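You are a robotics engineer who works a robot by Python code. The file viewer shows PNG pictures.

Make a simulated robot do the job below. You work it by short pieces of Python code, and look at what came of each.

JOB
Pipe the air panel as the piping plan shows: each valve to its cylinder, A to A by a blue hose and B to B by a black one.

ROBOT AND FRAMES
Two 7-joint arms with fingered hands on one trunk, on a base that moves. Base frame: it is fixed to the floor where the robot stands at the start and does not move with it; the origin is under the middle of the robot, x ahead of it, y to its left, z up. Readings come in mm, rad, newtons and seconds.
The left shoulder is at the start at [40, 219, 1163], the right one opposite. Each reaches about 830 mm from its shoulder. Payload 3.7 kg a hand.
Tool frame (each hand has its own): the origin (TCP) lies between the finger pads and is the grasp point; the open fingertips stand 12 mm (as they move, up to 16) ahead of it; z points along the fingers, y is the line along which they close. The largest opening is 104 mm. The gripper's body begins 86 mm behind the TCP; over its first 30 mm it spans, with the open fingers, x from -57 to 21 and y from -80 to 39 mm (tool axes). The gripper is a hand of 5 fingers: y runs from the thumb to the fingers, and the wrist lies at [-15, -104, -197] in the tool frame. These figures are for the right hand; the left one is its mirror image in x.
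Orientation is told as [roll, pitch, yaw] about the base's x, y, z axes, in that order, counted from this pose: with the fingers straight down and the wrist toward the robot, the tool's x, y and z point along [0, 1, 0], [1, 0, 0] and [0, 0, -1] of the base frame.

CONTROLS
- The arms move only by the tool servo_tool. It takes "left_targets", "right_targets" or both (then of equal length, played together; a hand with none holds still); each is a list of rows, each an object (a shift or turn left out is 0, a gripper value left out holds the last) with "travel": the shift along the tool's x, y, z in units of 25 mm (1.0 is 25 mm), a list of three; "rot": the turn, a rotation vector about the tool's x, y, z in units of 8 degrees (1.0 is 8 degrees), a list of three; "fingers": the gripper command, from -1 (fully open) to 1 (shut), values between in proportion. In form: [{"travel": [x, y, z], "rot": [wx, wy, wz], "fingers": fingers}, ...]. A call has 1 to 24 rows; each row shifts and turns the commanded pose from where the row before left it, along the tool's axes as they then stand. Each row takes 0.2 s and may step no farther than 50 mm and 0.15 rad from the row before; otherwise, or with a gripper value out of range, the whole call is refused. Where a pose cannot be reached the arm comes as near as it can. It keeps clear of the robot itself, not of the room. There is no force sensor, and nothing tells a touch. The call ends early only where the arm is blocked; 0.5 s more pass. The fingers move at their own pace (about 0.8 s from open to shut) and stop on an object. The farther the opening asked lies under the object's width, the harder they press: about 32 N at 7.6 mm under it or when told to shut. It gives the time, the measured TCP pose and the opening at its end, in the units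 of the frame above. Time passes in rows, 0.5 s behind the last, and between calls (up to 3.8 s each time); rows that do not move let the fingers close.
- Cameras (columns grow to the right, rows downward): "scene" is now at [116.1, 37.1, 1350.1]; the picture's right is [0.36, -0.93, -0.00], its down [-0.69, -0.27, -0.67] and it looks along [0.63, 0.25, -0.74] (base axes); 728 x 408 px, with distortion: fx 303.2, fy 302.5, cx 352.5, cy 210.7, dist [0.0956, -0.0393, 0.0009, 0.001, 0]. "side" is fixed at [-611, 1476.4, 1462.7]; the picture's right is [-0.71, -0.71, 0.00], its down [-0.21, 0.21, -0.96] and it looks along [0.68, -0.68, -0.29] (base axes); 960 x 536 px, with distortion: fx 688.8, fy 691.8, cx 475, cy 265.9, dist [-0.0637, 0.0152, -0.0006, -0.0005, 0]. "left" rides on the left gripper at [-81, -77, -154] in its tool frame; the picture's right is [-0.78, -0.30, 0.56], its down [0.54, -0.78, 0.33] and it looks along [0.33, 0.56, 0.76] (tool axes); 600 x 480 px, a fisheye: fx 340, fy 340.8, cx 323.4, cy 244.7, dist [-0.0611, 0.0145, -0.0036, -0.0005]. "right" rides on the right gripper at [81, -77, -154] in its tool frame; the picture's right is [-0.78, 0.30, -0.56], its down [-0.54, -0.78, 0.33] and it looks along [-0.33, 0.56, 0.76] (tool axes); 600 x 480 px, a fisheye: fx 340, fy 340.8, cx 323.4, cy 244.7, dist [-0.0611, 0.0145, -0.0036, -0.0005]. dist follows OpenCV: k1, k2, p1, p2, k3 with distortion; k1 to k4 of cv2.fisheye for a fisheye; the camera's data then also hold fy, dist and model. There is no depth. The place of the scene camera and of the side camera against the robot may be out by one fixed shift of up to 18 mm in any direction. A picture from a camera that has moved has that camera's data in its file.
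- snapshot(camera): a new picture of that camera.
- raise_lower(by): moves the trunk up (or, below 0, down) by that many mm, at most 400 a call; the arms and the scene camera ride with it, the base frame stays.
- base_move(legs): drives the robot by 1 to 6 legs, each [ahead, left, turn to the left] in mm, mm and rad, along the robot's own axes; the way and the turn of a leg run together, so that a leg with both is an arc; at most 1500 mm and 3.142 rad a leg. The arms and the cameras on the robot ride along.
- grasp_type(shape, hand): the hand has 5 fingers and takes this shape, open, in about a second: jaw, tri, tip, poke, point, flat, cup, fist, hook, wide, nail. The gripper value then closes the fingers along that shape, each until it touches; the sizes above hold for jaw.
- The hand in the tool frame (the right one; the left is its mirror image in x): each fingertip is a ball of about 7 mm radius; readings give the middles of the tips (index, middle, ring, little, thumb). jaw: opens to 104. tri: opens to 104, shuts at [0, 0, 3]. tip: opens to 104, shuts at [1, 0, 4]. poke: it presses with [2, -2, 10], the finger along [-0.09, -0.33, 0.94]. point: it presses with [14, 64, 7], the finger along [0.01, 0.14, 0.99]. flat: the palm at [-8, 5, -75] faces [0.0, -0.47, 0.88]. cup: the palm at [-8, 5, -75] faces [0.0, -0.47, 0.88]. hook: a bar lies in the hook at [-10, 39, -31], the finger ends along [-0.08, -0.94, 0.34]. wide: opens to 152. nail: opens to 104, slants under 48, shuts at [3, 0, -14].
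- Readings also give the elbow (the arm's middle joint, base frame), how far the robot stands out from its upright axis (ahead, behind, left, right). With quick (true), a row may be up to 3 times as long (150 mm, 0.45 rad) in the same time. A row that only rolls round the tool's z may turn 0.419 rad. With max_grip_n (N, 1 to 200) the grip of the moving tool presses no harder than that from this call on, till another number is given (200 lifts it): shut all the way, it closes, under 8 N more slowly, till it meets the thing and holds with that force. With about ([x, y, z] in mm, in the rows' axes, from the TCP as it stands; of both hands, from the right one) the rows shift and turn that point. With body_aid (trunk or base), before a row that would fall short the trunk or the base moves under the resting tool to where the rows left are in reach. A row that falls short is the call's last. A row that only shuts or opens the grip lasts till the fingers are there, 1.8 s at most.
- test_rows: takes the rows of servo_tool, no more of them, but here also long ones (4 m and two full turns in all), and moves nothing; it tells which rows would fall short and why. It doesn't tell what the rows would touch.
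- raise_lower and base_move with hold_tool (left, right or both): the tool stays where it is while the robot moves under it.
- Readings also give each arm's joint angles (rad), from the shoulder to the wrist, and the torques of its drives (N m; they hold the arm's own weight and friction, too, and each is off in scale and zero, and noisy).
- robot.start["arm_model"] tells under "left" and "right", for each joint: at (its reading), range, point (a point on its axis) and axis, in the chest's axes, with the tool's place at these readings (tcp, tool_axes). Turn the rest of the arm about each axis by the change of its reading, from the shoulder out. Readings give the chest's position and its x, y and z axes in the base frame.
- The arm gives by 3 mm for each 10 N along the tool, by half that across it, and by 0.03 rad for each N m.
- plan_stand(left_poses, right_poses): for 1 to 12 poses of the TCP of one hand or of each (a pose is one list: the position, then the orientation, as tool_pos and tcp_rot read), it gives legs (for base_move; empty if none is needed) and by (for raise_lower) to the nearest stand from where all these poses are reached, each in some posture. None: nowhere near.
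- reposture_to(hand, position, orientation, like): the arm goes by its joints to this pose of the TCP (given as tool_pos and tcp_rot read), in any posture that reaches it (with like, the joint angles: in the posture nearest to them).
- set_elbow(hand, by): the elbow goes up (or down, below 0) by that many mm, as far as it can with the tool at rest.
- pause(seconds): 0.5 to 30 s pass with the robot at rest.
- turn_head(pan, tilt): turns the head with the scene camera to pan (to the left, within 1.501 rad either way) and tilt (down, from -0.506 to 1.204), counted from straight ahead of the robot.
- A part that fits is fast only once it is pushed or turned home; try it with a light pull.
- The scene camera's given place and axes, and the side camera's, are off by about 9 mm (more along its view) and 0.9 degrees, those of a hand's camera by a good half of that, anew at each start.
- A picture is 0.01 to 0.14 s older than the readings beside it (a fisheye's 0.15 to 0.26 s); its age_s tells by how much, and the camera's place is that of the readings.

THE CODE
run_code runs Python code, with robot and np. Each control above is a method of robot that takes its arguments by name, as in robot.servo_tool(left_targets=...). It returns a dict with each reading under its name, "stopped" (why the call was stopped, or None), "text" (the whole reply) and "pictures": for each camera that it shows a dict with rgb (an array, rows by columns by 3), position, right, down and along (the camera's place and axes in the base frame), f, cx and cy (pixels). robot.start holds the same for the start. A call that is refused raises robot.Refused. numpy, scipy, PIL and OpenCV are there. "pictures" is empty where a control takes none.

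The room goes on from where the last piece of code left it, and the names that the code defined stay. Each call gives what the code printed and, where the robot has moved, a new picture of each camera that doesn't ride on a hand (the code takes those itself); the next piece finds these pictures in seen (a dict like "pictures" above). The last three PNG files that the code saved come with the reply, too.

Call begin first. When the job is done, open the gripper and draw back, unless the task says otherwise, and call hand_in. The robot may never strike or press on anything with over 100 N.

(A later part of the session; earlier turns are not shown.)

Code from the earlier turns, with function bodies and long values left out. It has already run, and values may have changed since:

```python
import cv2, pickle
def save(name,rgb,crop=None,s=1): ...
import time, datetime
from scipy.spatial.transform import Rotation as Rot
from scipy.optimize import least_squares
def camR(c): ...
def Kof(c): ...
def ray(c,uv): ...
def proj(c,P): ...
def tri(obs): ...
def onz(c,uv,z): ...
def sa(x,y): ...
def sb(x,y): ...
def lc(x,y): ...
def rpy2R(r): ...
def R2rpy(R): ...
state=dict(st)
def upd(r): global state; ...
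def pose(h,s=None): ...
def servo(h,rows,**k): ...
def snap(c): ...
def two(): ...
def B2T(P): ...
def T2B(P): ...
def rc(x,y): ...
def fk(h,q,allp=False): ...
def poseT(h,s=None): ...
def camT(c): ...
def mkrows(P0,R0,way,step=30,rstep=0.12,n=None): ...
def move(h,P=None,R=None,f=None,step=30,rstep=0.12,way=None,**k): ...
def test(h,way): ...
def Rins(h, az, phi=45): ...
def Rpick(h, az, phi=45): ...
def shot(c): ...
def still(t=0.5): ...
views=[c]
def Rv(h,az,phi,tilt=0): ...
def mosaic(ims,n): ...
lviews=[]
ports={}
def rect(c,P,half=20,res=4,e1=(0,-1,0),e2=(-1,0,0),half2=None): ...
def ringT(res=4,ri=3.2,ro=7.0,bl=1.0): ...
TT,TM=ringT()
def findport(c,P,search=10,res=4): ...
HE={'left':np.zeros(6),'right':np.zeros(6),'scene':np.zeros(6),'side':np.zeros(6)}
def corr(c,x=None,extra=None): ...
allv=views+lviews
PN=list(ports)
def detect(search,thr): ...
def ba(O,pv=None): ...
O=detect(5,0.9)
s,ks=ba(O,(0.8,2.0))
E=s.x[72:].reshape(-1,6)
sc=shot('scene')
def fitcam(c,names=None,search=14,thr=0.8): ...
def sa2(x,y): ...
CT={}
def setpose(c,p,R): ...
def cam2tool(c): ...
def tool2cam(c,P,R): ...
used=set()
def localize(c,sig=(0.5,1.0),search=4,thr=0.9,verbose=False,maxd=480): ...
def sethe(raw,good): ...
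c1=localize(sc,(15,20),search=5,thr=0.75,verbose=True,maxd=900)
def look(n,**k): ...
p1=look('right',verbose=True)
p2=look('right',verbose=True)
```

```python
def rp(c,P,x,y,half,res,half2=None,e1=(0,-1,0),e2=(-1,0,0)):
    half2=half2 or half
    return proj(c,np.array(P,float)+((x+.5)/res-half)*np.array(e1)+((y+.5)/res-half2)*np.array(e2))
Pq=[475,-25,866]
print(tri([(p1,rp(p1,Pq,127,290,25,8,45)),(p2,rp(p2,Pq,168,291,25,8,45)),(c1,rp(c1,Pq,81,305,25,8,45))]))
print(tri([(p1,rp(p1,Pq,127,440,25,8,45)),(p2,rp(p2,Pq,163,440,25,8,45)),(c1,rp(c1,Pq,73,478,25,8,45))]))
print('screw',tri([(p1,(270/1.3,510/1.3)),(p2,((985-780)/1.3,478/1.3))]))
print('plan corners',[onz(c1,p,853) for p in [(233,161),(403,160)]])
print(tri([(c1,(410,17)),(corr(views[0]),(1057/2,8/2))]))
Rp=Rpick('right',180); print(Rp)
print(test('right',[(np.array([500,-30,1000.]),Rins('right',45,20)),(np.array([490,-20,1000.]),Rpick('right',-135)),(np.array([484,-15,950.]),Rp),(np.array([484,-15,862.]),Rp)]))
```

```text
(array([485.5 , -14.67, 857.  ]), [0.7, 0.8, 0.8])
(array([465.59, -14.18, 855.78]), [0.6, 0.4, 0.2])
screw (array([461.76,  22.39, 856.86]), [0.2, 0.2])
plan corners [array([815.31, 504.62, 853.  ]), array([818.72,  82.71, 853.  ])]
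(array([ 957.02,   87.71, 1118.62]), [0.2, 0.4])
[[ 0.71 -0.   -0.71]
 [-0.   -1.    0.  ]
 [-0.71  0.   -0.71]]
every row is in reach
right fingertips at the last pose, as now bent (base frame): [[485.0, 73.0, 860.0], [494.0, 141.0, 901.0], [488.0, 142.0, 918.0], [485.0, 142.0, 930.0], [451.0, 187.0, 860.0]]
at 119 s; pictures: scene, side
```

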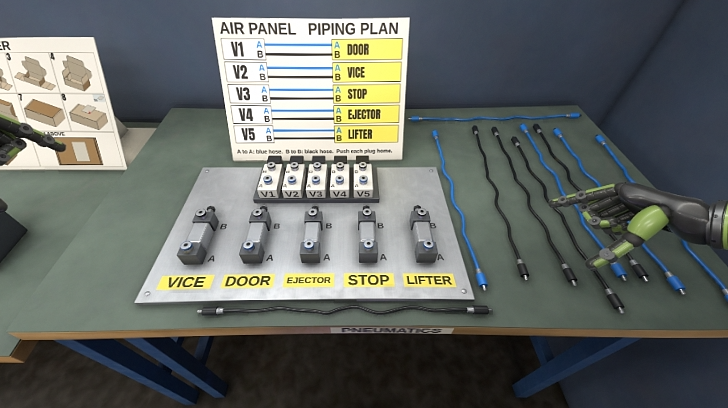

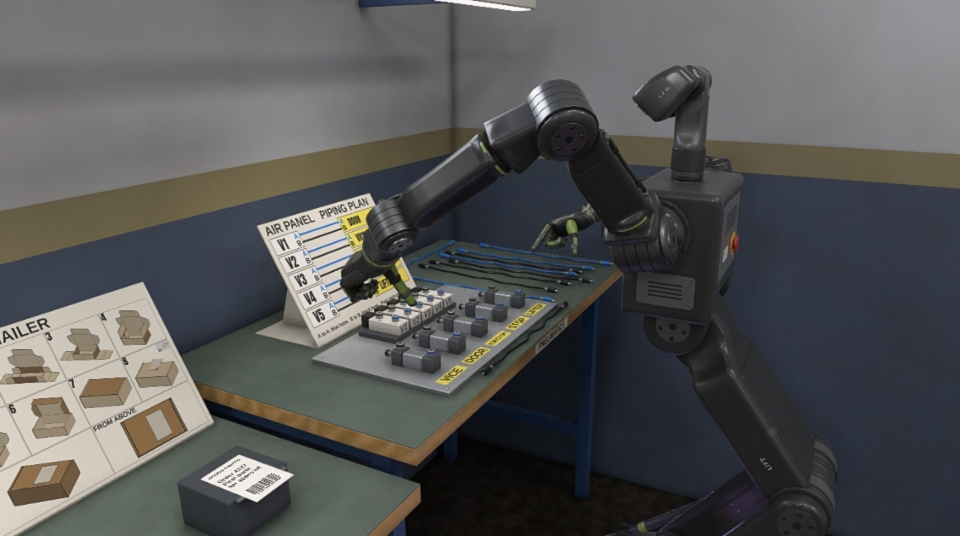

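```python
r=move('right',way=[(np.array([520,-100,1020.]),Rins('right',90,45)),(np.array([560,300,1030.]),Rins('right',90,45))],f=0.7)
def lookat(h,campos,target,px=(430,250),roll=0):
    # tool pose that puts the camera at campos with target at pixel px, picture upright + roll
    c=views[0] if h=='right' else lviews[0]
    d=camR(c).T@ray(c,px); w=np.array(target,float)-campos; w/=np.linalg.norm(w)
    def fr(a,dn):
        x=np.cross(dn,a); x/=np.linalg.norm(x); return np.array([x,np.cross(a,x),a]).T
    Rc=Rot.from_rotvec(w*np.radians(roll)).as_matrix()@fr(w,np.array([0,0,-1.]))@fr(d,np.array([0,1.,0])).T
    t,Rct=CT[h]; R=Rc@Rct.T; return np.array(campos,float)-R@t,R
for cp,px,roll in [([400,430,1090],(470,250),0),([400,430,1090],(470,250),-30),([520,540,1070],(470,250),0),([520,540,1070],(470,250),-30),([520,540,1070],(470,250),30)]:
    P,R=lookat('left',np.array(cp,float),[560,290,1030],px,roll)
    print(cp,roll,'tcp',P,'wrist',P+R@np.array([15,-104,-197]),'idx',P+R@np.array([0,14,3]),test('left',[(P,R)])[:150])
```

```text
miss right [-5.68 -4.62  3.7 ] 0.2
[400, 430, 1090] 0 tcp [ 560.    393.78 1016.17] wrist [ 390.69  535.39 1049.81] idx [ 572.05  391.95 1023.68] every row is in reach
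left fingertips at the last pose, as now bent (base frame): [[464.0, 552.0, 1053.0], [389.0, 570.0, 1035.0], [384.0, 586.0, 1029
[400, 430, 1090] -30 tcp [535.51 380.14 982.69] wrist [ 358.82  510.77 1022.25] idx [549.33 382.24 985.76] every row is in reach
left fingertips at the last pose, as now bent (base frame): [[447.0, 551.0, 1000.0], [368.0, 552.0, 994.0], [359.0, 563.0, 982.0
[520, 540, 1070] 0 tcp [ 621.14  402.28 1013.72] wrist [ 581.03  621.79 1021.07] idx [ 629.08  394.11 1022.39] left hand would fall short: row 3 (row 3: joint 1, 2 at its end (1 is at the shoulder); short by 10.0 mm and 0.035 rad; another posture of the arm rea
[520, 540, 1070] -30 tcp [594.21 403.46 979.36] wrist [541.3  619.96 992.79] idx [606.12 396.66 983.47] left hand would fall short: row 3 (row 3: joint 1, 2 at its end (1 is at the shoulder); short by 10.0 mm and 0.035 rad; another posture of the arm rea
[520, 540, 1070] 30 tcp [ 627.61  396.46 1056.51] wrist [ 601.79  618.07 1065.08] idx [ 629.79  387.07 1067.1 ] every row is in reach
left fingertips at the last pose, as now bent (base frame): [[501.0, 535.0, 1106.0], [474.0, 604.0, 1077.0], [484.0, 619.0, 1077
at 126 s; pictures: scene, side
```

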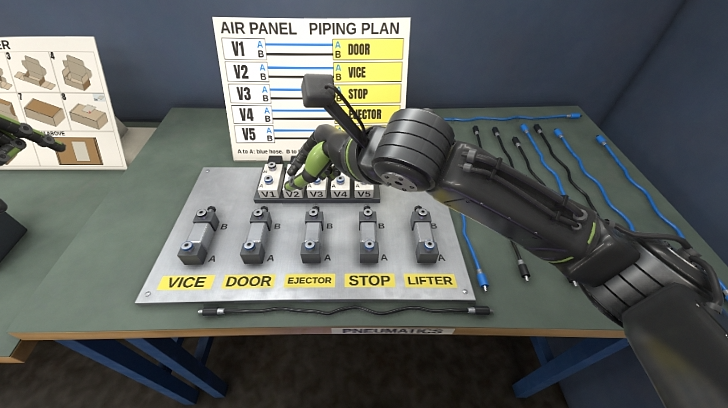

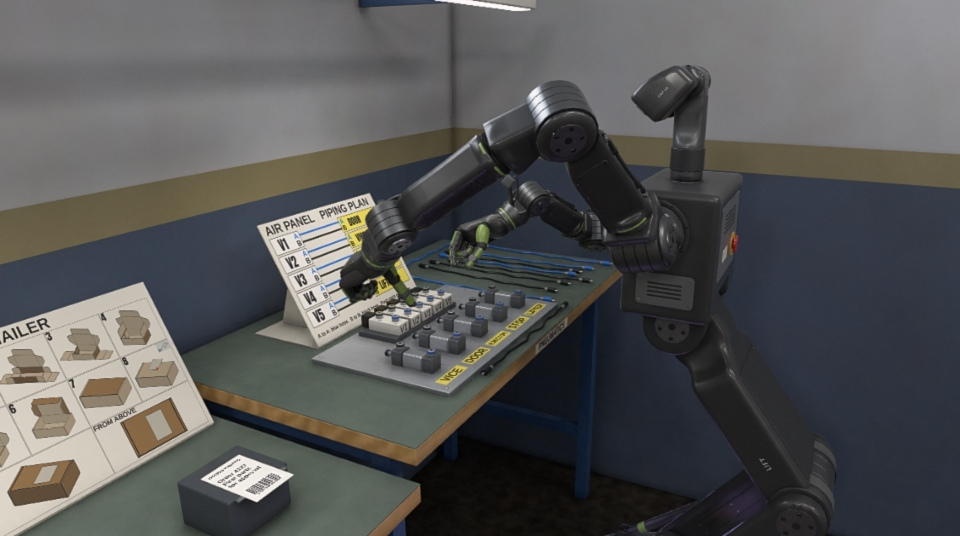

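```python
r=upd(robot.grasp_type(shape='fist',hand='left'))
def goto(h,P,R=None,tol=1.5,**k):
    R=poseT(h)[1] if R is None else R
    P0,R0=poseT(h); rows=mkrows(P0,R0,[(np.array(P,float),R)],k.get('step',30),k.get('rstep',.12))
    if k.get('f') is not None: rows[0]['fingers']=k['f']
    for i in range(0,len(rows),24):
        r=servo(h,rows[i:i+24])
        if r.get('stopped'): return r
    e=np.linalg.norm(poseT(h)[0]-P)
    if tol<e<15: r=move(h,P,R)
    elif e>=15: print('miss',h,P-poseT(h)[0])
    return r
P,R=lookat('left',np.array([380,420,1070.]),[560,270,1030],(450,270),0)
goto('left',P,R); goto('right',[570,270,1030],Rins('right',90,45)); still()
a=look('left',verbose=True); 
goto('right',[570,290,1030],Rins('right',130,45)); still(); b=look('left',verbose=True); Pb,Rb=poseT('right')
save('a.png',np.hstack([a['rgb'],b['rgb']]),None,1.3)
def grid(im,res,half,half2=None,every=10):
    half2=half2 or half; im=im.copy()
    for t in np.arange(-200,201,every):
        x=int(round((t+half)*res-.5)); y=int(round((t+half2)*res-.5)); col=(255,255,0) if t else (255,0,255)
        for s_ in np.arange(-200,201,every):
            y2=int(round((s_+half2)*res-.5))
            if 0<=x<im.shape[1] and 0<=y2<im.shape[0]: cv2.circle(im,(x,y2),2 if (t==0 or s_==0) else 1,(255,0,255) if (t==0 or s_==0) else (255,255,0),-1)
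    return im
hv=np.array([np.cos(np.radians(130)),np.sin(np.radians(130)),0])
save('b.png',grid(rect(b,Pb,120,4,-hv,(0,0,-1)),4,120))
print(b['position']-Pb, Rb[:,1])
```

```text
left 10 ports, corr [-0.74  1.04 -0.97 -0.09  0.81  0.14] rms px 0.05
left 10 ports, corr [-0.8   0.94 -0.85  0.1   0.68  0.06] rms px 0.06
[-192.34  131.6    41.48] [0.76 0.65 0.  ]
at 138 s; pictures: scene, side, a.png, b.png
```

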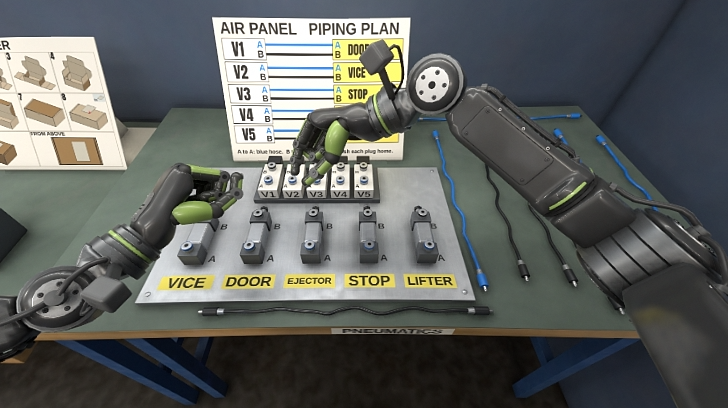

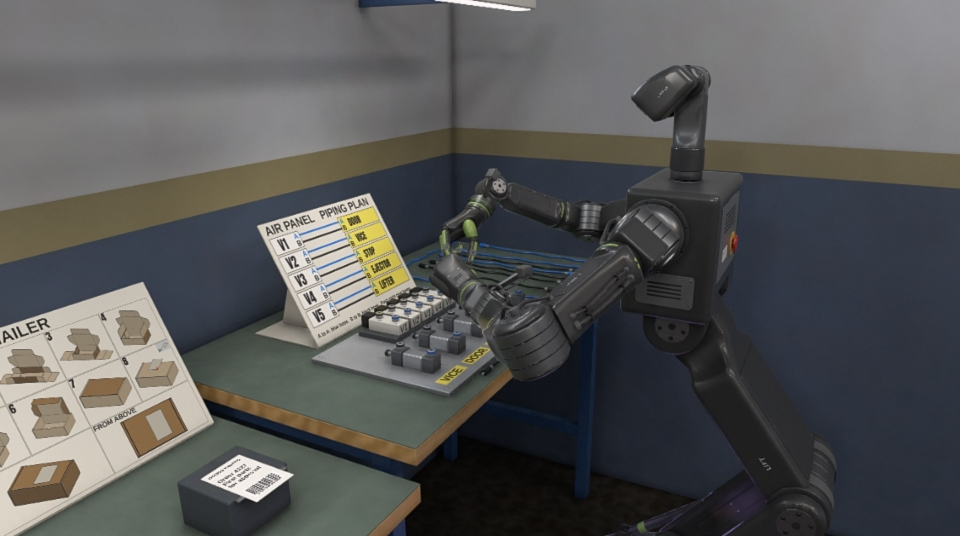

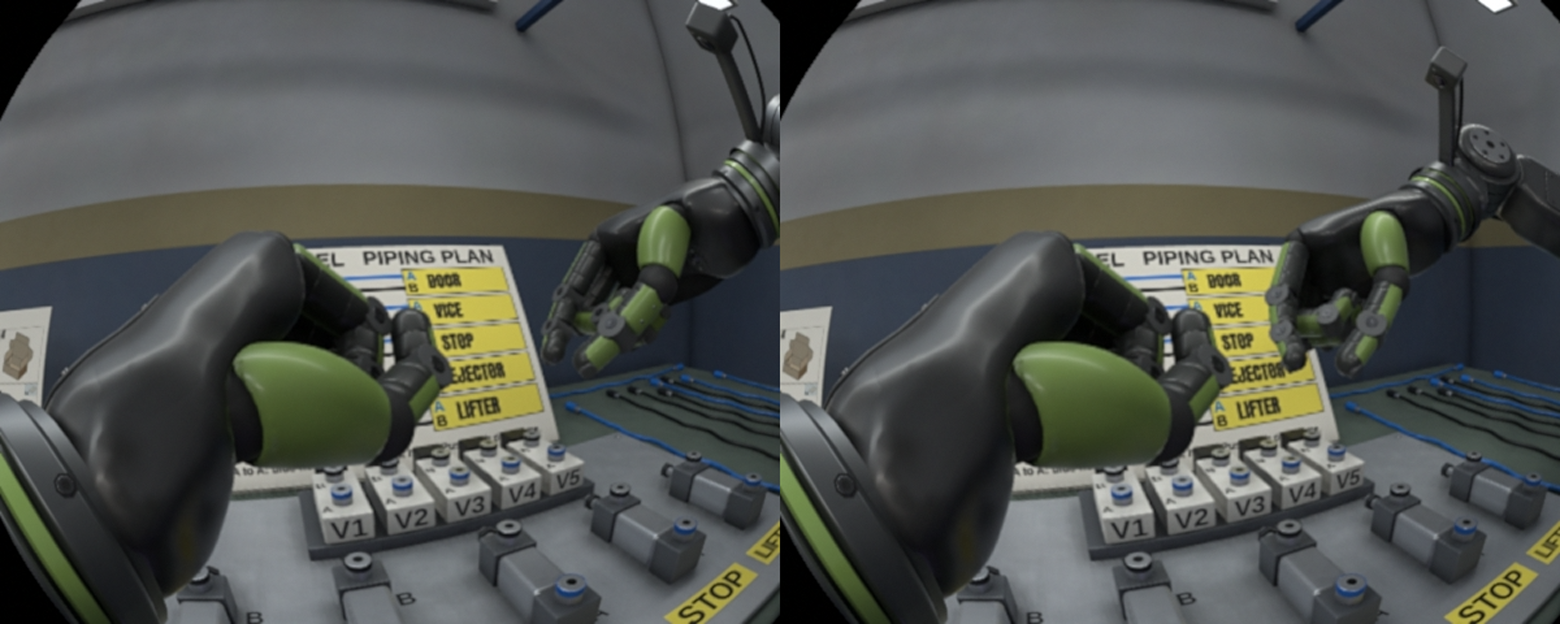

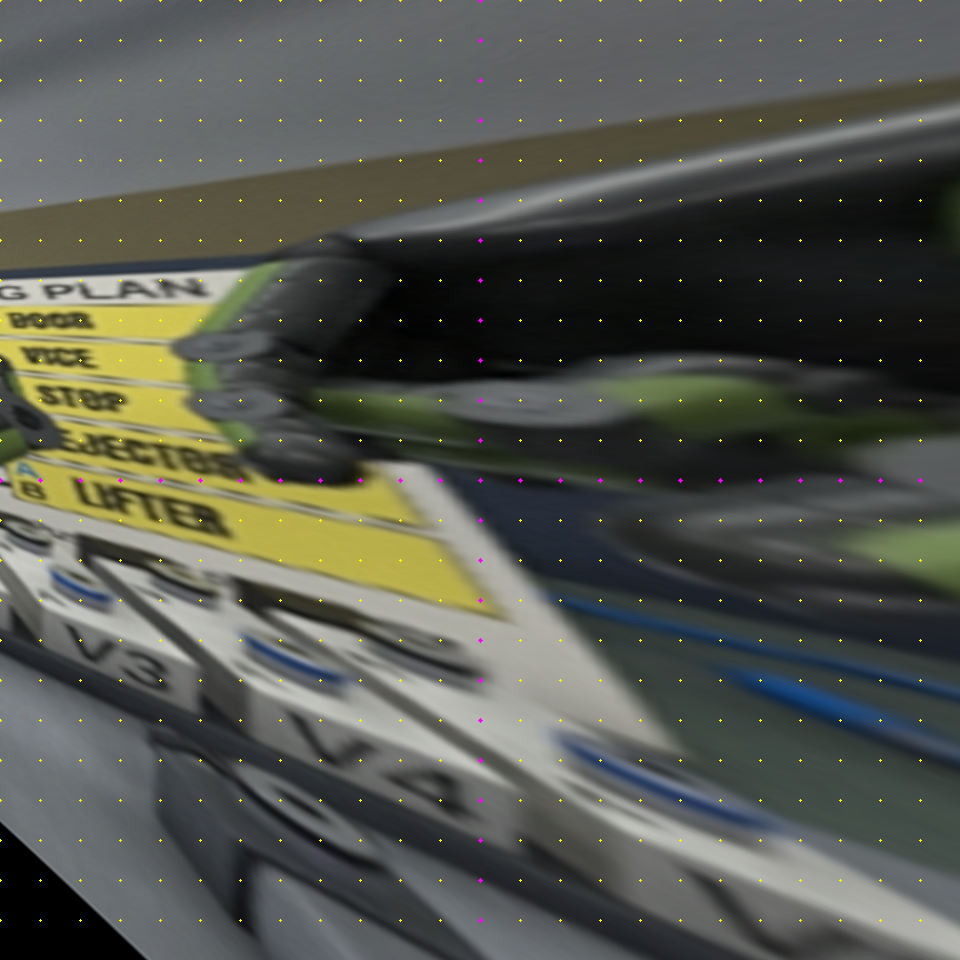

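```python
print(B2T(state['left_elbow']),state['left_joint angles'])
def vaxes(c,P,up=(0,0,1)):
    w=np.array(P,float)-c['position']; w/=np.linalg.norm(w)
    e1=np.cross(w,up); e1/=np.linalg.norm(e1); return e1,np.cross(w,e1)
def zoom(c,P,half=30,res=8,up=(0,0,1),half2=None):
    e1,e2=vaxes(c,P,up); return rect(c,P,half,res,e1,e2,half2)
goto('right',[540,260,1050],Rins('right',50,45)); still(); b=look('left',verbose=True); Pb,Rb=poseT('right')
save('b.png',grid(zoom(b,Pb,130,4),4,130)); print(b['position']-Pb,Rb[:,1],B2T(state['right_elbow']))
```

```text
[ 201.06  744.86 1080.4 ] [0.648, 1.274, -1.112, 2.258, -1.096, -0.469, 2.78]
left 10 ports, corr [-0.79  0.96 -0.86  0.12  1.04  0.1 ] rms px 0.07
[-162.45  160.96   23.23] [ 0.77 -0.64  0.  ] [ 413.79  -44.42 1046.9 ]
at 142 s; pictures: scene, side, b.png
```

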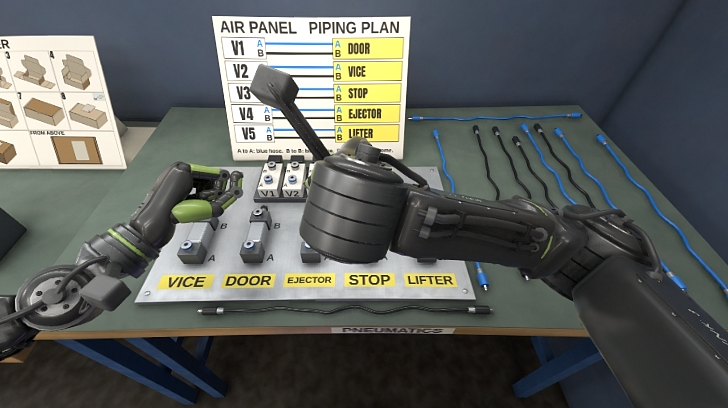

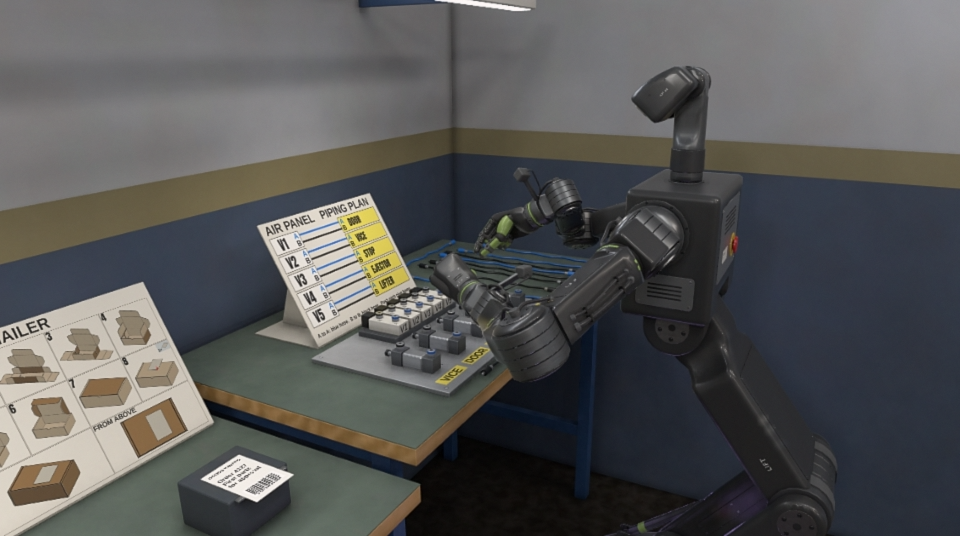

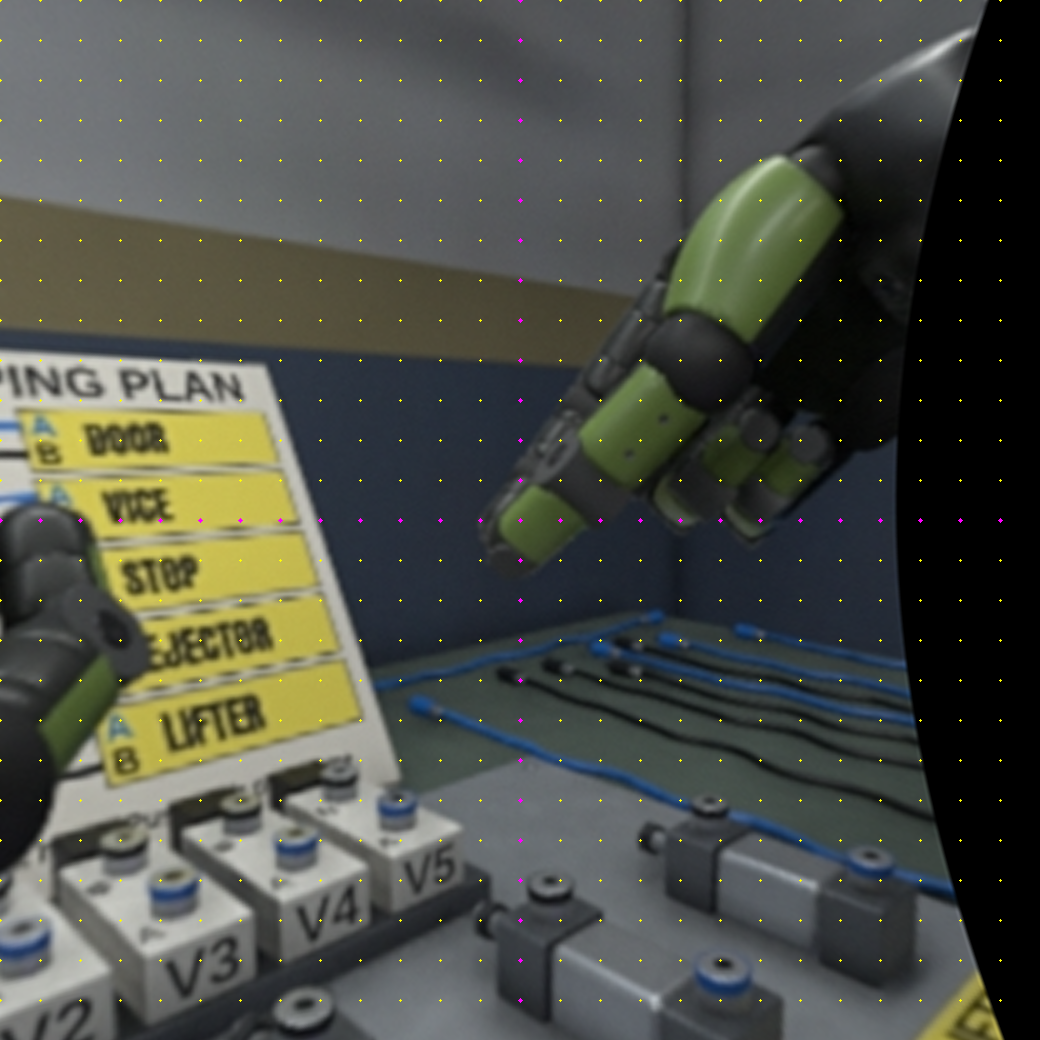

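```python
def circ(C,a,r,n=24):
    e=np.cross(a,[0.3,0.5,0.81]); e/=np.linalg.norm(e); f=np.cross(a,e); t=np.linspace(0,2*np.pi,n+1)[:,None]
    return C+r*(np.cos(t)*e+np.sin(t)*f)
PARTS=[(11,20,2.5),(-11,11,7),(-20.5,-11,4)]
def toplane(c,Q,P,e1,e2):
    n=np.cross(e1,e2); d=np.atleast_2d(Q)-c['position']; X=c['position']+d*(((np.array(P,float)-c['position'])@n)/(d@n))[:,None]-P
    return np.c_[X@e1,X@e2]
def drawplug(im,c,P,e1,e2,half,res,C,a,col=(0,255,0),half2=None):
    half2=half2 or half
    for s0,s1,rr in PARTS:
        q=(toplane(c,np.vstack([circ(C+a*s0,a,rr),circ(C+a*s1,a,rr)]),P,e1,e2)+[half,half2])*res-.5
        hull=cv2.convexHull((q*16).astype(np.int32)); cv2.polylines(im,[hull],True,col,1,cv2.LINE_AA,4)
    return im
def bright(im,g=0.7): return (255*(im/255.)**g).astype(np.uint8)
def show(c,C,a,P=None,half=30,res=8,up=(0,0,1),marks=()):
    P=C if P is None else P; e1,e2=vaxes(c,P,up); im=bright(rect(c,P,half,res,e1,e2))
    if a is not None: drawplug(im,c,P,e1,e2,half,res,np.array(C,float),np.array(a,float))
    for M in marks:
        q=(toplane(c,M,P,e1,e2)[0]+half)*res-.5; cv2.drawMarker(im,(int(round(q[0])),int(round(q[1]))),(255,0,255),cv2.MARKER_CROSS,10,1)
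    return im
def azv(az): return np.array([np.cos(np.radians(az)),np.sin(np.radians(az)),0])
def arm(h): print(h,'q',np.array(state[h+'_joint angles']),'elbow',B2T(state[h+'_elbow']),'tcp',poseT(h)[0],'w',state[h+'_grip_width'])
C=onz(p2,((1150-780)/1.3,472/1.3),857); Tp=onz(p2,((1139-780)/1.3,498/1.3),856.5); print(C,Tp)
goto('right',[520,40,1030],Rins('right',45,15),f=0.35); arm('right')
goto('right',[500,-60,1000],Rpick('right',-135)); arm('right')
goto('right',[500,-90,940],Rpick('right',180)); arm('right'); still()
a=look('right',verbose=True); save('a.png',a['rgb'],None,2)
```

```text
[506.91 -92.03 857.  ] [488.73 -90.95 856.5 ]
right q [ 1.72  0.86 -1.49  2.29  1.1  -1.84  2.19] elbow [ 337.49 -214.65 1192.7 ] tcp [ 519.7    41.36 1031.9 ] w 33.9
right q [ 2.09  0.46 -2.28  1.83  1.52 -1.92  1.65] elbow [ 379.41 -115.16 1294.2 ] tcp [ 498.65  -60.33 1001.2 ] w 33.9
right q [ 1.86  0.46 -2.34  1.3   1.85 -2.01  1.91] elbow [ 399.45 -114.6  1226.3 ] tcp [500.48 -89.23 940.1 ] w 33.9
at 151 s; pictures: scene, side, a.png
```

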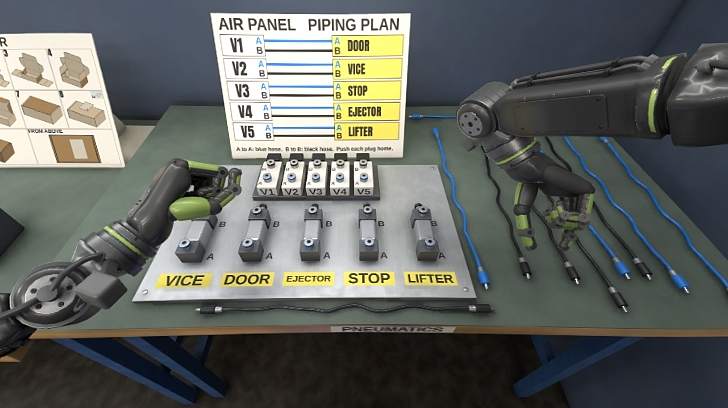

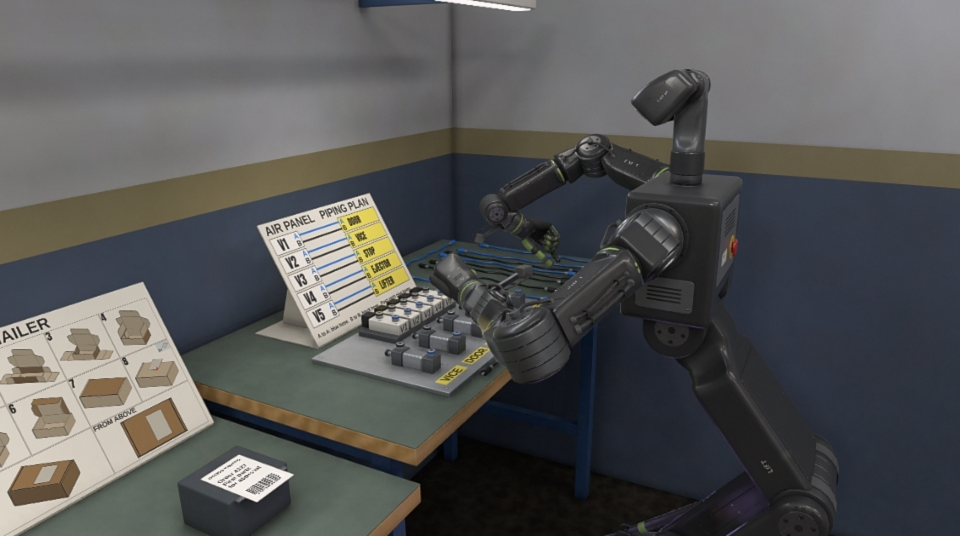

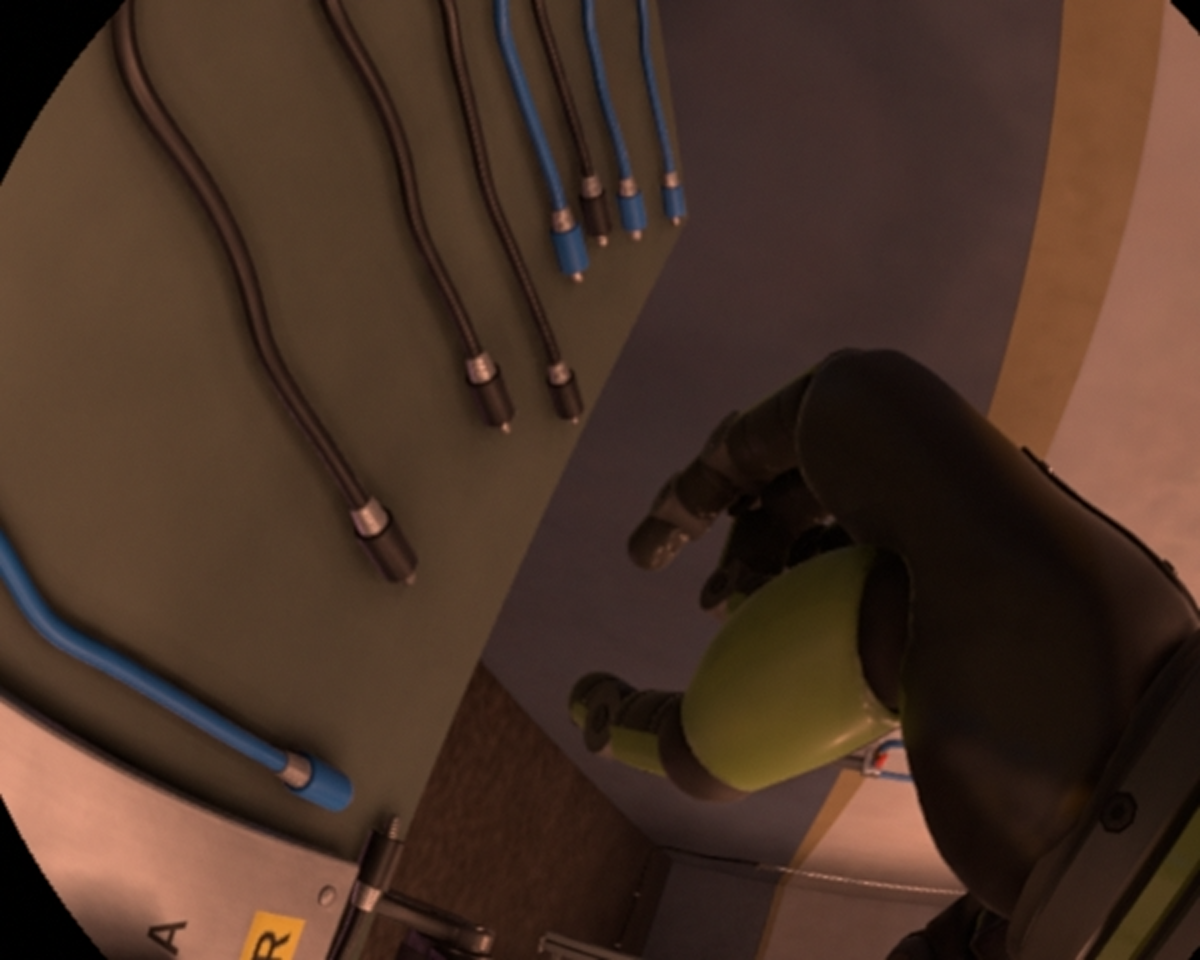

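```python
from scipy.ndimage import map_coordinates, gaussian_filter
from scipy.optimize import minimize
class Patch:
    def __init__(s,c,P,half=42,res=4):
        s.c=c; s.P=np.array(P,float); s.half=half; s.res=res; s.e1,s.e2=vaxes(c,P,(0.01,0.02,1))
        im=255*(rect(c,P,half,res,s.e1,s.e2).astype(np.float32)/255)**0.6
        im=gaussian_filter(im,(1.2,1.2,0)); s.gy,s.gx=np.gradient(im,axis=(0,1)); s.gx*=res; s.gy*=res
        s.G=np.dstack([s.gx,s.gy]).astype(np.float32)
    def px(s,Q): return (toplane(s.c,Q,s.P,s.e1,s.e2)+s.half)*s.res-.5
    def score(s,C,a):
        w=C-s.c['position']; w=w/np.linalg.norm(w); n=np.cross(a,w); sn=np.linalg.norm(n); n=n/sn; m=np.cross(n,a)  # m: away from camera, across the axis
        cs=a@w; pts=[];tan=[];wt=[]
        def line(s0,s1,rr,k,ww=1):
            t=np.linspace(s0,s1,k)[:,None]
            for sg in(1,-1): pts.append(C+a*t+sg*rr*n); tan.append(np.tile(a,(k,1))); wt.append(np.full(k,ww))
        def arc(s0,rr,sg,k,ww=1):
            t=np.linspace(-1.15,1.15,k)[:,None]; pts.append(C+a*s0+rr*(np.sin(t)*n+sg*np.cos(t)*m)); tan.append(np.cos(t)*n-sg*np.sin(t)*m); wt.append(np.full(k,ww))
        line(-10,10,7,max(4,int(14*sn)))
        hid=lambda rr: np.sqrt(49-rr*rr)*abs(cs)/sn
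        if cs>0:   # seen from behind
            line(-20,-11.5,4,max(3,int(7*sn))); 
            if 11+hid(2.5)<18.5: line(11.5+hid(2.5),19,2.5,4)
            arc(11,7,-1,9); arc(-11,4,-1,5); arc(-20.5,4,-1,5); arc(-11,7,-1,7,.5)
            if 11+hid(0)<21: arc(19.7,2.3,-1,3)
        else:
            line(11.5,19,2.5,max(3,int(7*sn)),1.3)
            if 11+hid(4)<19.5: line(-20,-11.5-hid(4),4,4)
            arc(-11,7,-1,9); arc(11,7,1,9); arc(-20.5,4,-1,5); arc(19.7,2.3,1,3)
        Q=np.vstack(pts); Tn=np.vstack(tan); W=np.concatenate(wt)
        q=s.px(Q); d=s.px(Q+.1*Tn)-q; d/=np.linalg.norm(d,axis=1)[:,None]+1e-9
        mx=q[None,:,0].astype(np.float32); my=q[None,:,1].astype(np.float32)
        gx=cv2.remap(s.gx,mx,my,cv2.INTER_LINEAR)[0]; gy=cv2.remap(s.gy,mx,my,cv2.INTER_LINEAR)[0]
        gn=np.linalg.norm(gx*d[:,1:2]-gy*d[:,0:1],axis=1); gt=np.linalg.norm(gx*d[:,0:1]+gy*d[:,1:2],axis=1)
        v=np.maximum(gn-gt,0); return float((W*np.log1p(v/8)).sum())
def search(fun,sig,n=500,it=7,seed=0):
    rg=np.random.default_rng(seed); sig=np.array(sig,float); mu=np.zeros(len(sig)); X=np.vstack([mu,rg.normal(size=(n*2,len(sig)))*sig]); F=np.array([fun(x) for x in X]); s_=sig*.4
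    for i in range(it):
        o=np.argsort(-F)[:12]; X=X[o];F=F[o]
        Y=X[rg.integers(0,len(X),n//3)]+rg.normal(size=(n//3,len(sig)))*s_; X=np.vstack([X,Y]); F=np.r_[F,[fun(y) for y in Y]]; s_=s_*.62
    x=X[F.argmax()]; o=minimize(lambda y:-fun(y*sig),x/sig,method='Nelder-Mead',options=dict(xatol=.005,fatol=.01,initial_simplex=x/sig+np.vstack([np.zeros(len(sig)),np.eye(len(sig))*.05])))
    return o.x*sig,-o.fun
def fitlying(cs,C,az,sig=(3,3,6),z=857):
    C=np.array([C[0],C[1],z],float); ps=[Patch(c,C) for c in cs]
    x,f=search(lambda x:sum(p.score(C+[x[0],x[1],0],azv(az+x[2])) for p in ps),sig)
    return C+[x[0],x[1],0],az+x[2],f
t0=time.time(); sc=look('scene',verbose=True)
for cs in([a],[p2],[sc],[a,p2]):
    C1,az1,f=fitlying(cs,C,177); print(C1,az1,f)
print(time.time()-t0)
save('a.png',np.hstack([show(c,C1,azv(az1)) for c in(a,p2,sc)]))
```

```text
scene 19 ports, corr [-0.07 -0.03 -0.09  0.09 -0.36  0.16] rms px 0.03
[504.62 -90.69 857.  ] 176.06568009268923 66.33512000918743
[504.5  -92.23 857.  ] 174.95395624328216 85.78596812043713
[504.27 -90.67 857.  ] 176.8518603421263 110.59658232549516
[504.48 -92.05 857.  ] 174.88516496549224 140.00707683624847
17.8761990070343
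at 151 s; pictures: a.png
```

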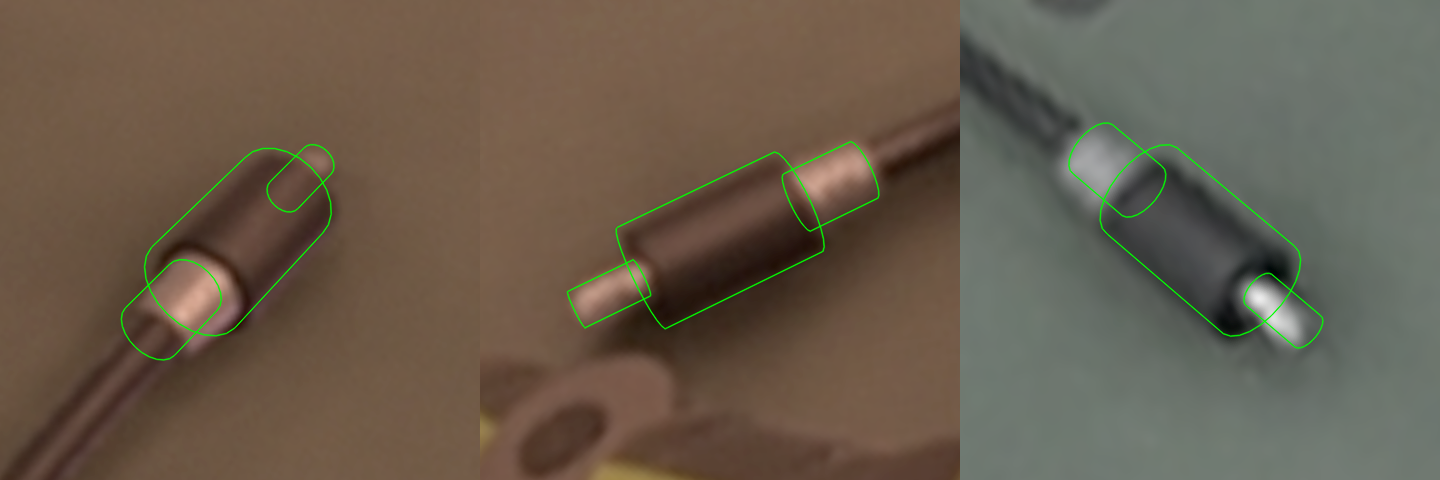

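```python
def fit5(cs,C,a,sig=(2,2,2,5,5),n=400,prior=None):
    C=np.array(C,float); a=np.array(a,float); a/=np.linalg.norm(a); ps=[Patch(c,C) for c in cs]
    e=np.cross(a,[0.9,0.1,0.05] if abs(a[2])>.7 else [0,0,1]); e/=np.linalg.norm(e); f_=np.cross(a,e)
    def un(x):
        b=a+np.radians(x[3])*e+np.radians(x[4])*f_; return C+x[:3],b/np.linalg.norm(b)
    x,f=search(lambda x:sum(p.score(*un(x)) for p in ps)-(prior(*un(x)) if prior else 0),sig,n)
    C1,a1=un(x); return C1,a1,[round(p.score(C1,a1)) for p in ps]
C2,a2,f=fit5([a,p2,sc],C1,azv(az1),(1,1,1.5,3,3)); print(C2,a2,f)
C3,a3,f=fit5([a,p1,p2,sc],[485,-14.5,857],azv(179),(1,1,1.5,3,3)); print(C3,a3,f)
save('a.png',np.vstack([np.hstack([show(c,C2,a2) for c in(a,p2,sc)]),np.hstack([show(c,C3,a3) for c in(a,p1,sc)])]))
```

```text
[504.56 -91.45 855.9 ] [-1.    0.07  0.01] [61, 82, 111]
[484.82 -14.48 856.  ] [-1.    0.    0.02] [53, 86, 81, 103]
at 151 s; pictures: a.png
```

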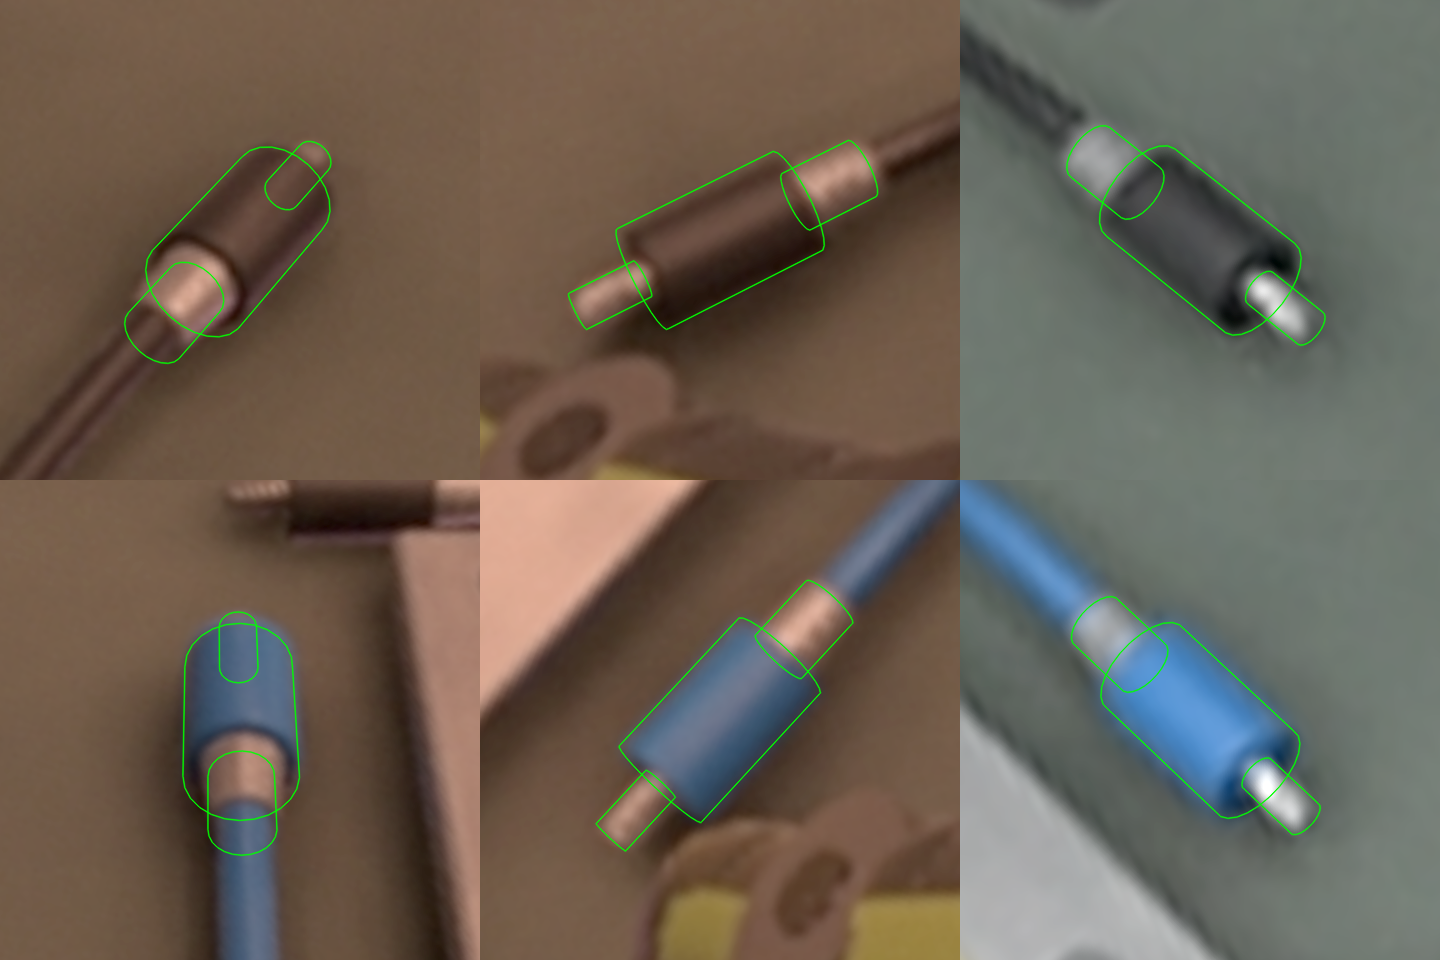

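```python
import inspect
def score2(s,C,a):
    w=C-s.c['position']; w=w/np.linalg.norm(w); n=np.cross(a,w); sn=np.linalg.norm(n); n=n/sn; m=np.cross(n,a)
    cs=a@w; pts=[];tan=[];wt=[]
    def line(s0,s1,rf,k,ww=1):
        t=np.linspace(s0,s1,k)[:,None]; rr=rf if rf else 5.2+(t+11)*(1.6/9.5)
        for sg in(1,-1): pts.append(C+a*t+sg*rr*n); tan.append(np.tile(a+(0 if rf else sg*.17*n),(k,1))); wt.append(np.full(k,ww))
    def arc(s0,rr,sg,k,ww=1):
        t=np.linspace(-1.15,1.15,k)[:,None]; pts.append(C+a*s0+rr*(np.sin(t)*n+sg*np.cos(t)*m)); tan.append(np.cos(t)*n-sg*np.sin(t)*m); wt.append(np.full(k,ww))
    line(-10,10,7,14,max(.3,sn))
    hid=lambda rr: np.sqrt(49-rr*rr)*abs(cs)/sn
    if cs>0:
        line(-20,-11.5,0,7,sn)
        if 11+hid(2.5)<18.5: line(11.5+hid(2.5),19,2.5,5,min(1.3,(18.5-11-hid(2.5))/4))
        arc(11,7,-1,9); arc(-11,5.2,-1,7); arc(-20.5,3.6,-1,5); arc(-11,7,1,7,.3)
        if 11+hid(0)<21: arc(19.5,2.2,-1,3,min(1,(21-11-hid(0))/3))
    else:
        line(11.5,19,2.5,7,1.3*sn)
        if 11+hid(4)<19.5: line(-20,-11.5-hid(4),0,4,min(1,(19.5-11-hid(4))/4))
        arc(-11,7,-1,9); arc(11,7,1,9); arc(-20.5,3.6,-1,5); arc(19.5,2.2,1,3)
    Q=np.vstack(pts); Tn=np.vstack(tan); W=np.concatenate(wt)
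    q=s.px(Q); d=s.px(Q+.1*Tn)-q; d/=np.linalg.norm(d,axis=1)[:,None]+1e-9
    mx=q[None,:,0].astype(np.float32); my=q[None,:,1].astype(np.float32)
    gx=cv2.remap(s.gx,mx,my,cv2.INTER_LINEAR)[0]; gy=cv2.remap(s.gy,mx,my,cv2.INTER_LINEAR)[0]
    gn=np.linalg.norm(gx*d[:,1:2]-gy*d[:,0:1],axis=1); gt=np.linalg.norm(gx*d[:,0:1]+gy*d[:,1:2],axis=1)
    return float((W*np.log1p(np.maximum(gn-gt,0)/8)).sum())
Patch.score=score2
def drawplug(im,c,P,e1,e2,half,res,C,a,col=(0,255,0),half2=None):
    half2=half2 or half
    for s0,s1,r0,r1 in [(11,20,2.5,2.5),(-11,11,7,7),(-20.5,-11,3.6,5.2)]:
        q=(toplane(c,np.vstack([circ(C+a*s0,a,r0),circ(C+a*s1,a,r1)]),P,e1,e2)+[half,half2])*res-.5
        hull=cv2.convexHull((q*16).astype(np.int32)); cv2.polylines(im,[hull],True,col,1,cv2.LINE_AA,4)
    return im
C2,a2,f=fit5([a,p2,sc],C2,a2,(1,1,1,3,3)); print(C2,a2,f)
az=np.degrees(np.arctan2(a2[1],a2[0])); Rp=Rpick('right',az)
def tips(h):
    P,R=poseT(h); F=np.array(state[h+'_fingertips']); return F[[0,4]], (P+F@R.T)[[0,4]]
G=np.array([C2[0],C2[1],856.5])-1.0*azv(az)-Rp@np.array([0,0,3.5])
goto('right',G+[0,0,20],Rp,tol=1); arm('right')
for dz in(6,2,0):
    move('right',G+[0,0,dz],Rp); print(dz,poseT('right')[0]-G,tips('right')[0].ravel(),tips('right')[1].ravel(),state['right_joint torques'])
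still(); a=look('right'); sc=look('scene')
save('a.png',np.hstack([show(c,C2,a2,half=45,res=7) for c in(a,sc)]))
```

```text
[504.42 -91.37 856.15] [-1.    0.06 -0.01] [78, 83, 112]
right q [ 1.7   0.41 -2.34  1.14  1.83 -1.94  1.91] elbow [ 418.04 -102.71 1183.4 ] tcp [507.3  -92.25 879.8 ] w 33.9
6 [0.89 1.07 6.73] [ -0.4  23.6   3.9   1.6 -25.2   3.2] [ 504.21 -113.86  863.21  509.29  -65.28  862.3 ] [18.32, 0.15, 4.16, -1.46, -0.34, -0.9, 0.07]
2 [ 0.28 -1.26  3.13] [ -0.4  23.6   3.9   1.6 -25.2   3.2] [ 503.84 -116.24  859.74  508.42  -67.62  858.58] [17.9, -0.54, 3.92, -1.86, -0.4, -0.81, 0.12]
0 [ 0.45 -0.37  0.93] [  0.4  24.7   4.7  -1.4 -23.5   2.7] [ 503.84 -116.41  856.26  506.79  -68.31  859.05] [15.84, -0.94, 3.97, -1.33, 0.0, -0.21, 0.09]
at 156 s; pictures: scene, side, a.png
```

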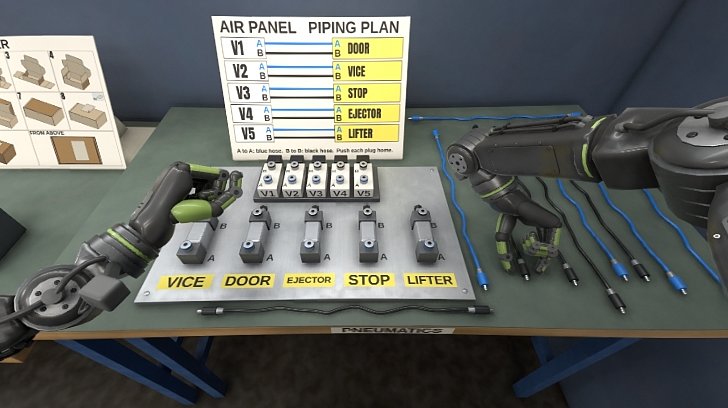

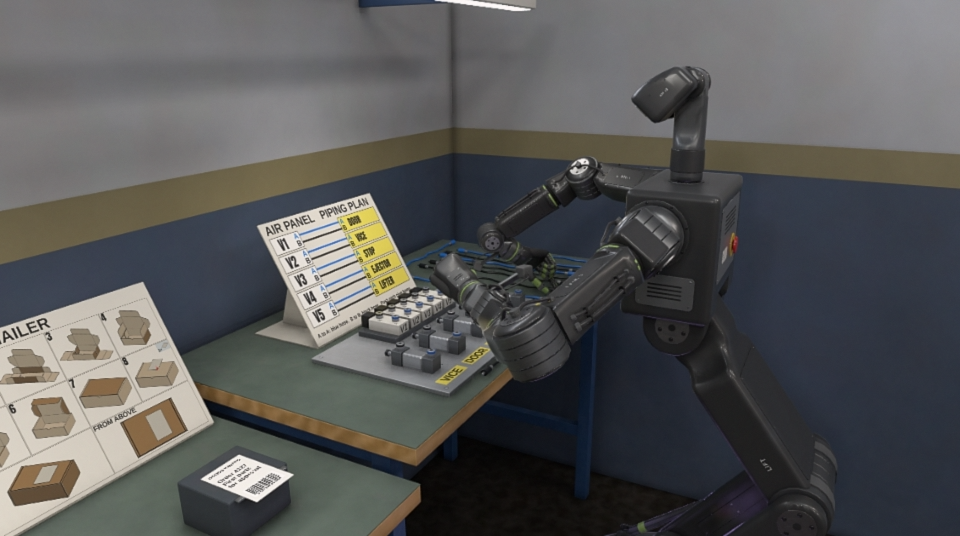

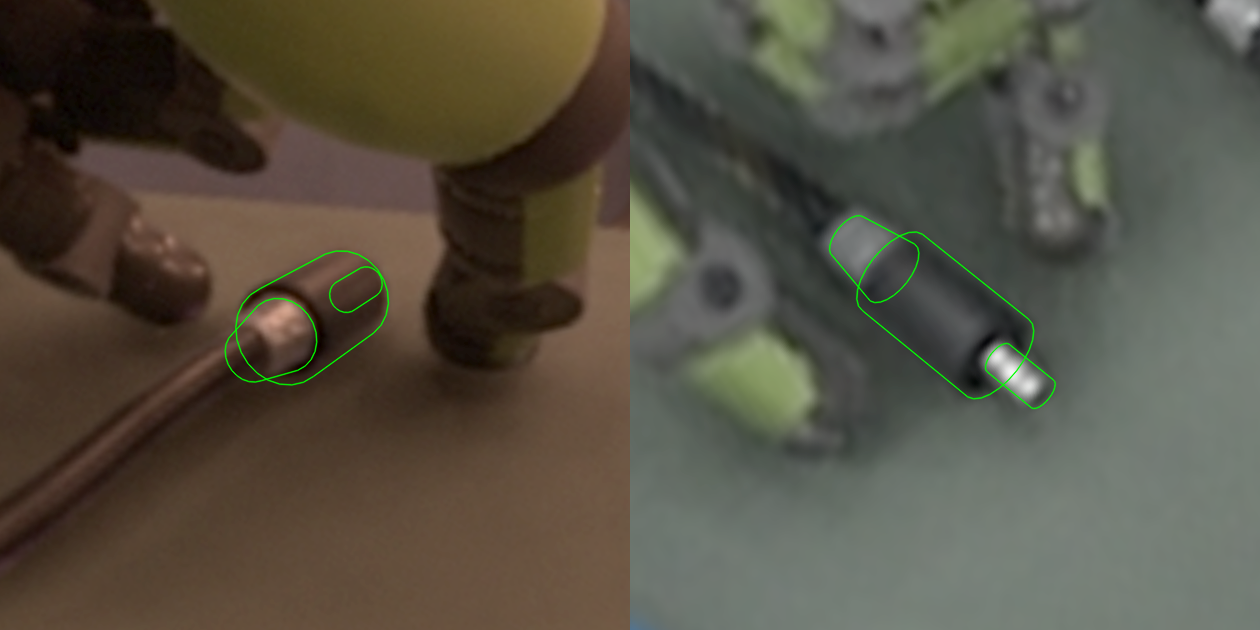

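```python
r=servo('right',[{'fingers':0.6},{'fingers':0.72},{'fingers':0.8},{'fingers':1},{}]); arm('right'); print(tips('right')[0].ravel())
move('right',poseT('right')[0]+[0,0,30],step=10); still(); arm('right'); print(tips('right')[0].ravel())
a=look('right'); sc=look('scene'); P,R=poseT('right')
Ch,ah,f=fit5([a,sc],P+R@np.array([-.7,0,4.2]),R@np.array([-.707,0,.707]),(2,2,2,6,6)); print((Ch-P)@R,ah@R,f)
save('a.png',np.hstack([show(c,Ch,ah,half=45,res=7) for c in(a,sc)]))
```

```text
right q [ 1.65  0.4  -2.34  1.09  1.82 -1.93  1.89] elbow [ 416.33  -99.05 1168.6 ] tcp [508.84 -91.99 861.5 ] w 0.0
[  0.2  12.4   5.9  -0.4 -12.2   4.3]
miss right [ 2.79 -0.44  4.  ] 0.6
right q [ 1.71  0.42 -2.34  1.15  1.84 -1.95  1.9 ] elbow [ 415.76 -106.4  1191.5 ] tcp [506.05 -91.87 887.4 ] w 2.1
[  0.6  10.2   5.6  -0.9 -12.3   2.8]
[-0.82 -1.99  5.  ] [-0.76 -0.04  0.65] [52, 76]
at 159 s; pictures: scene, side, a.png
```

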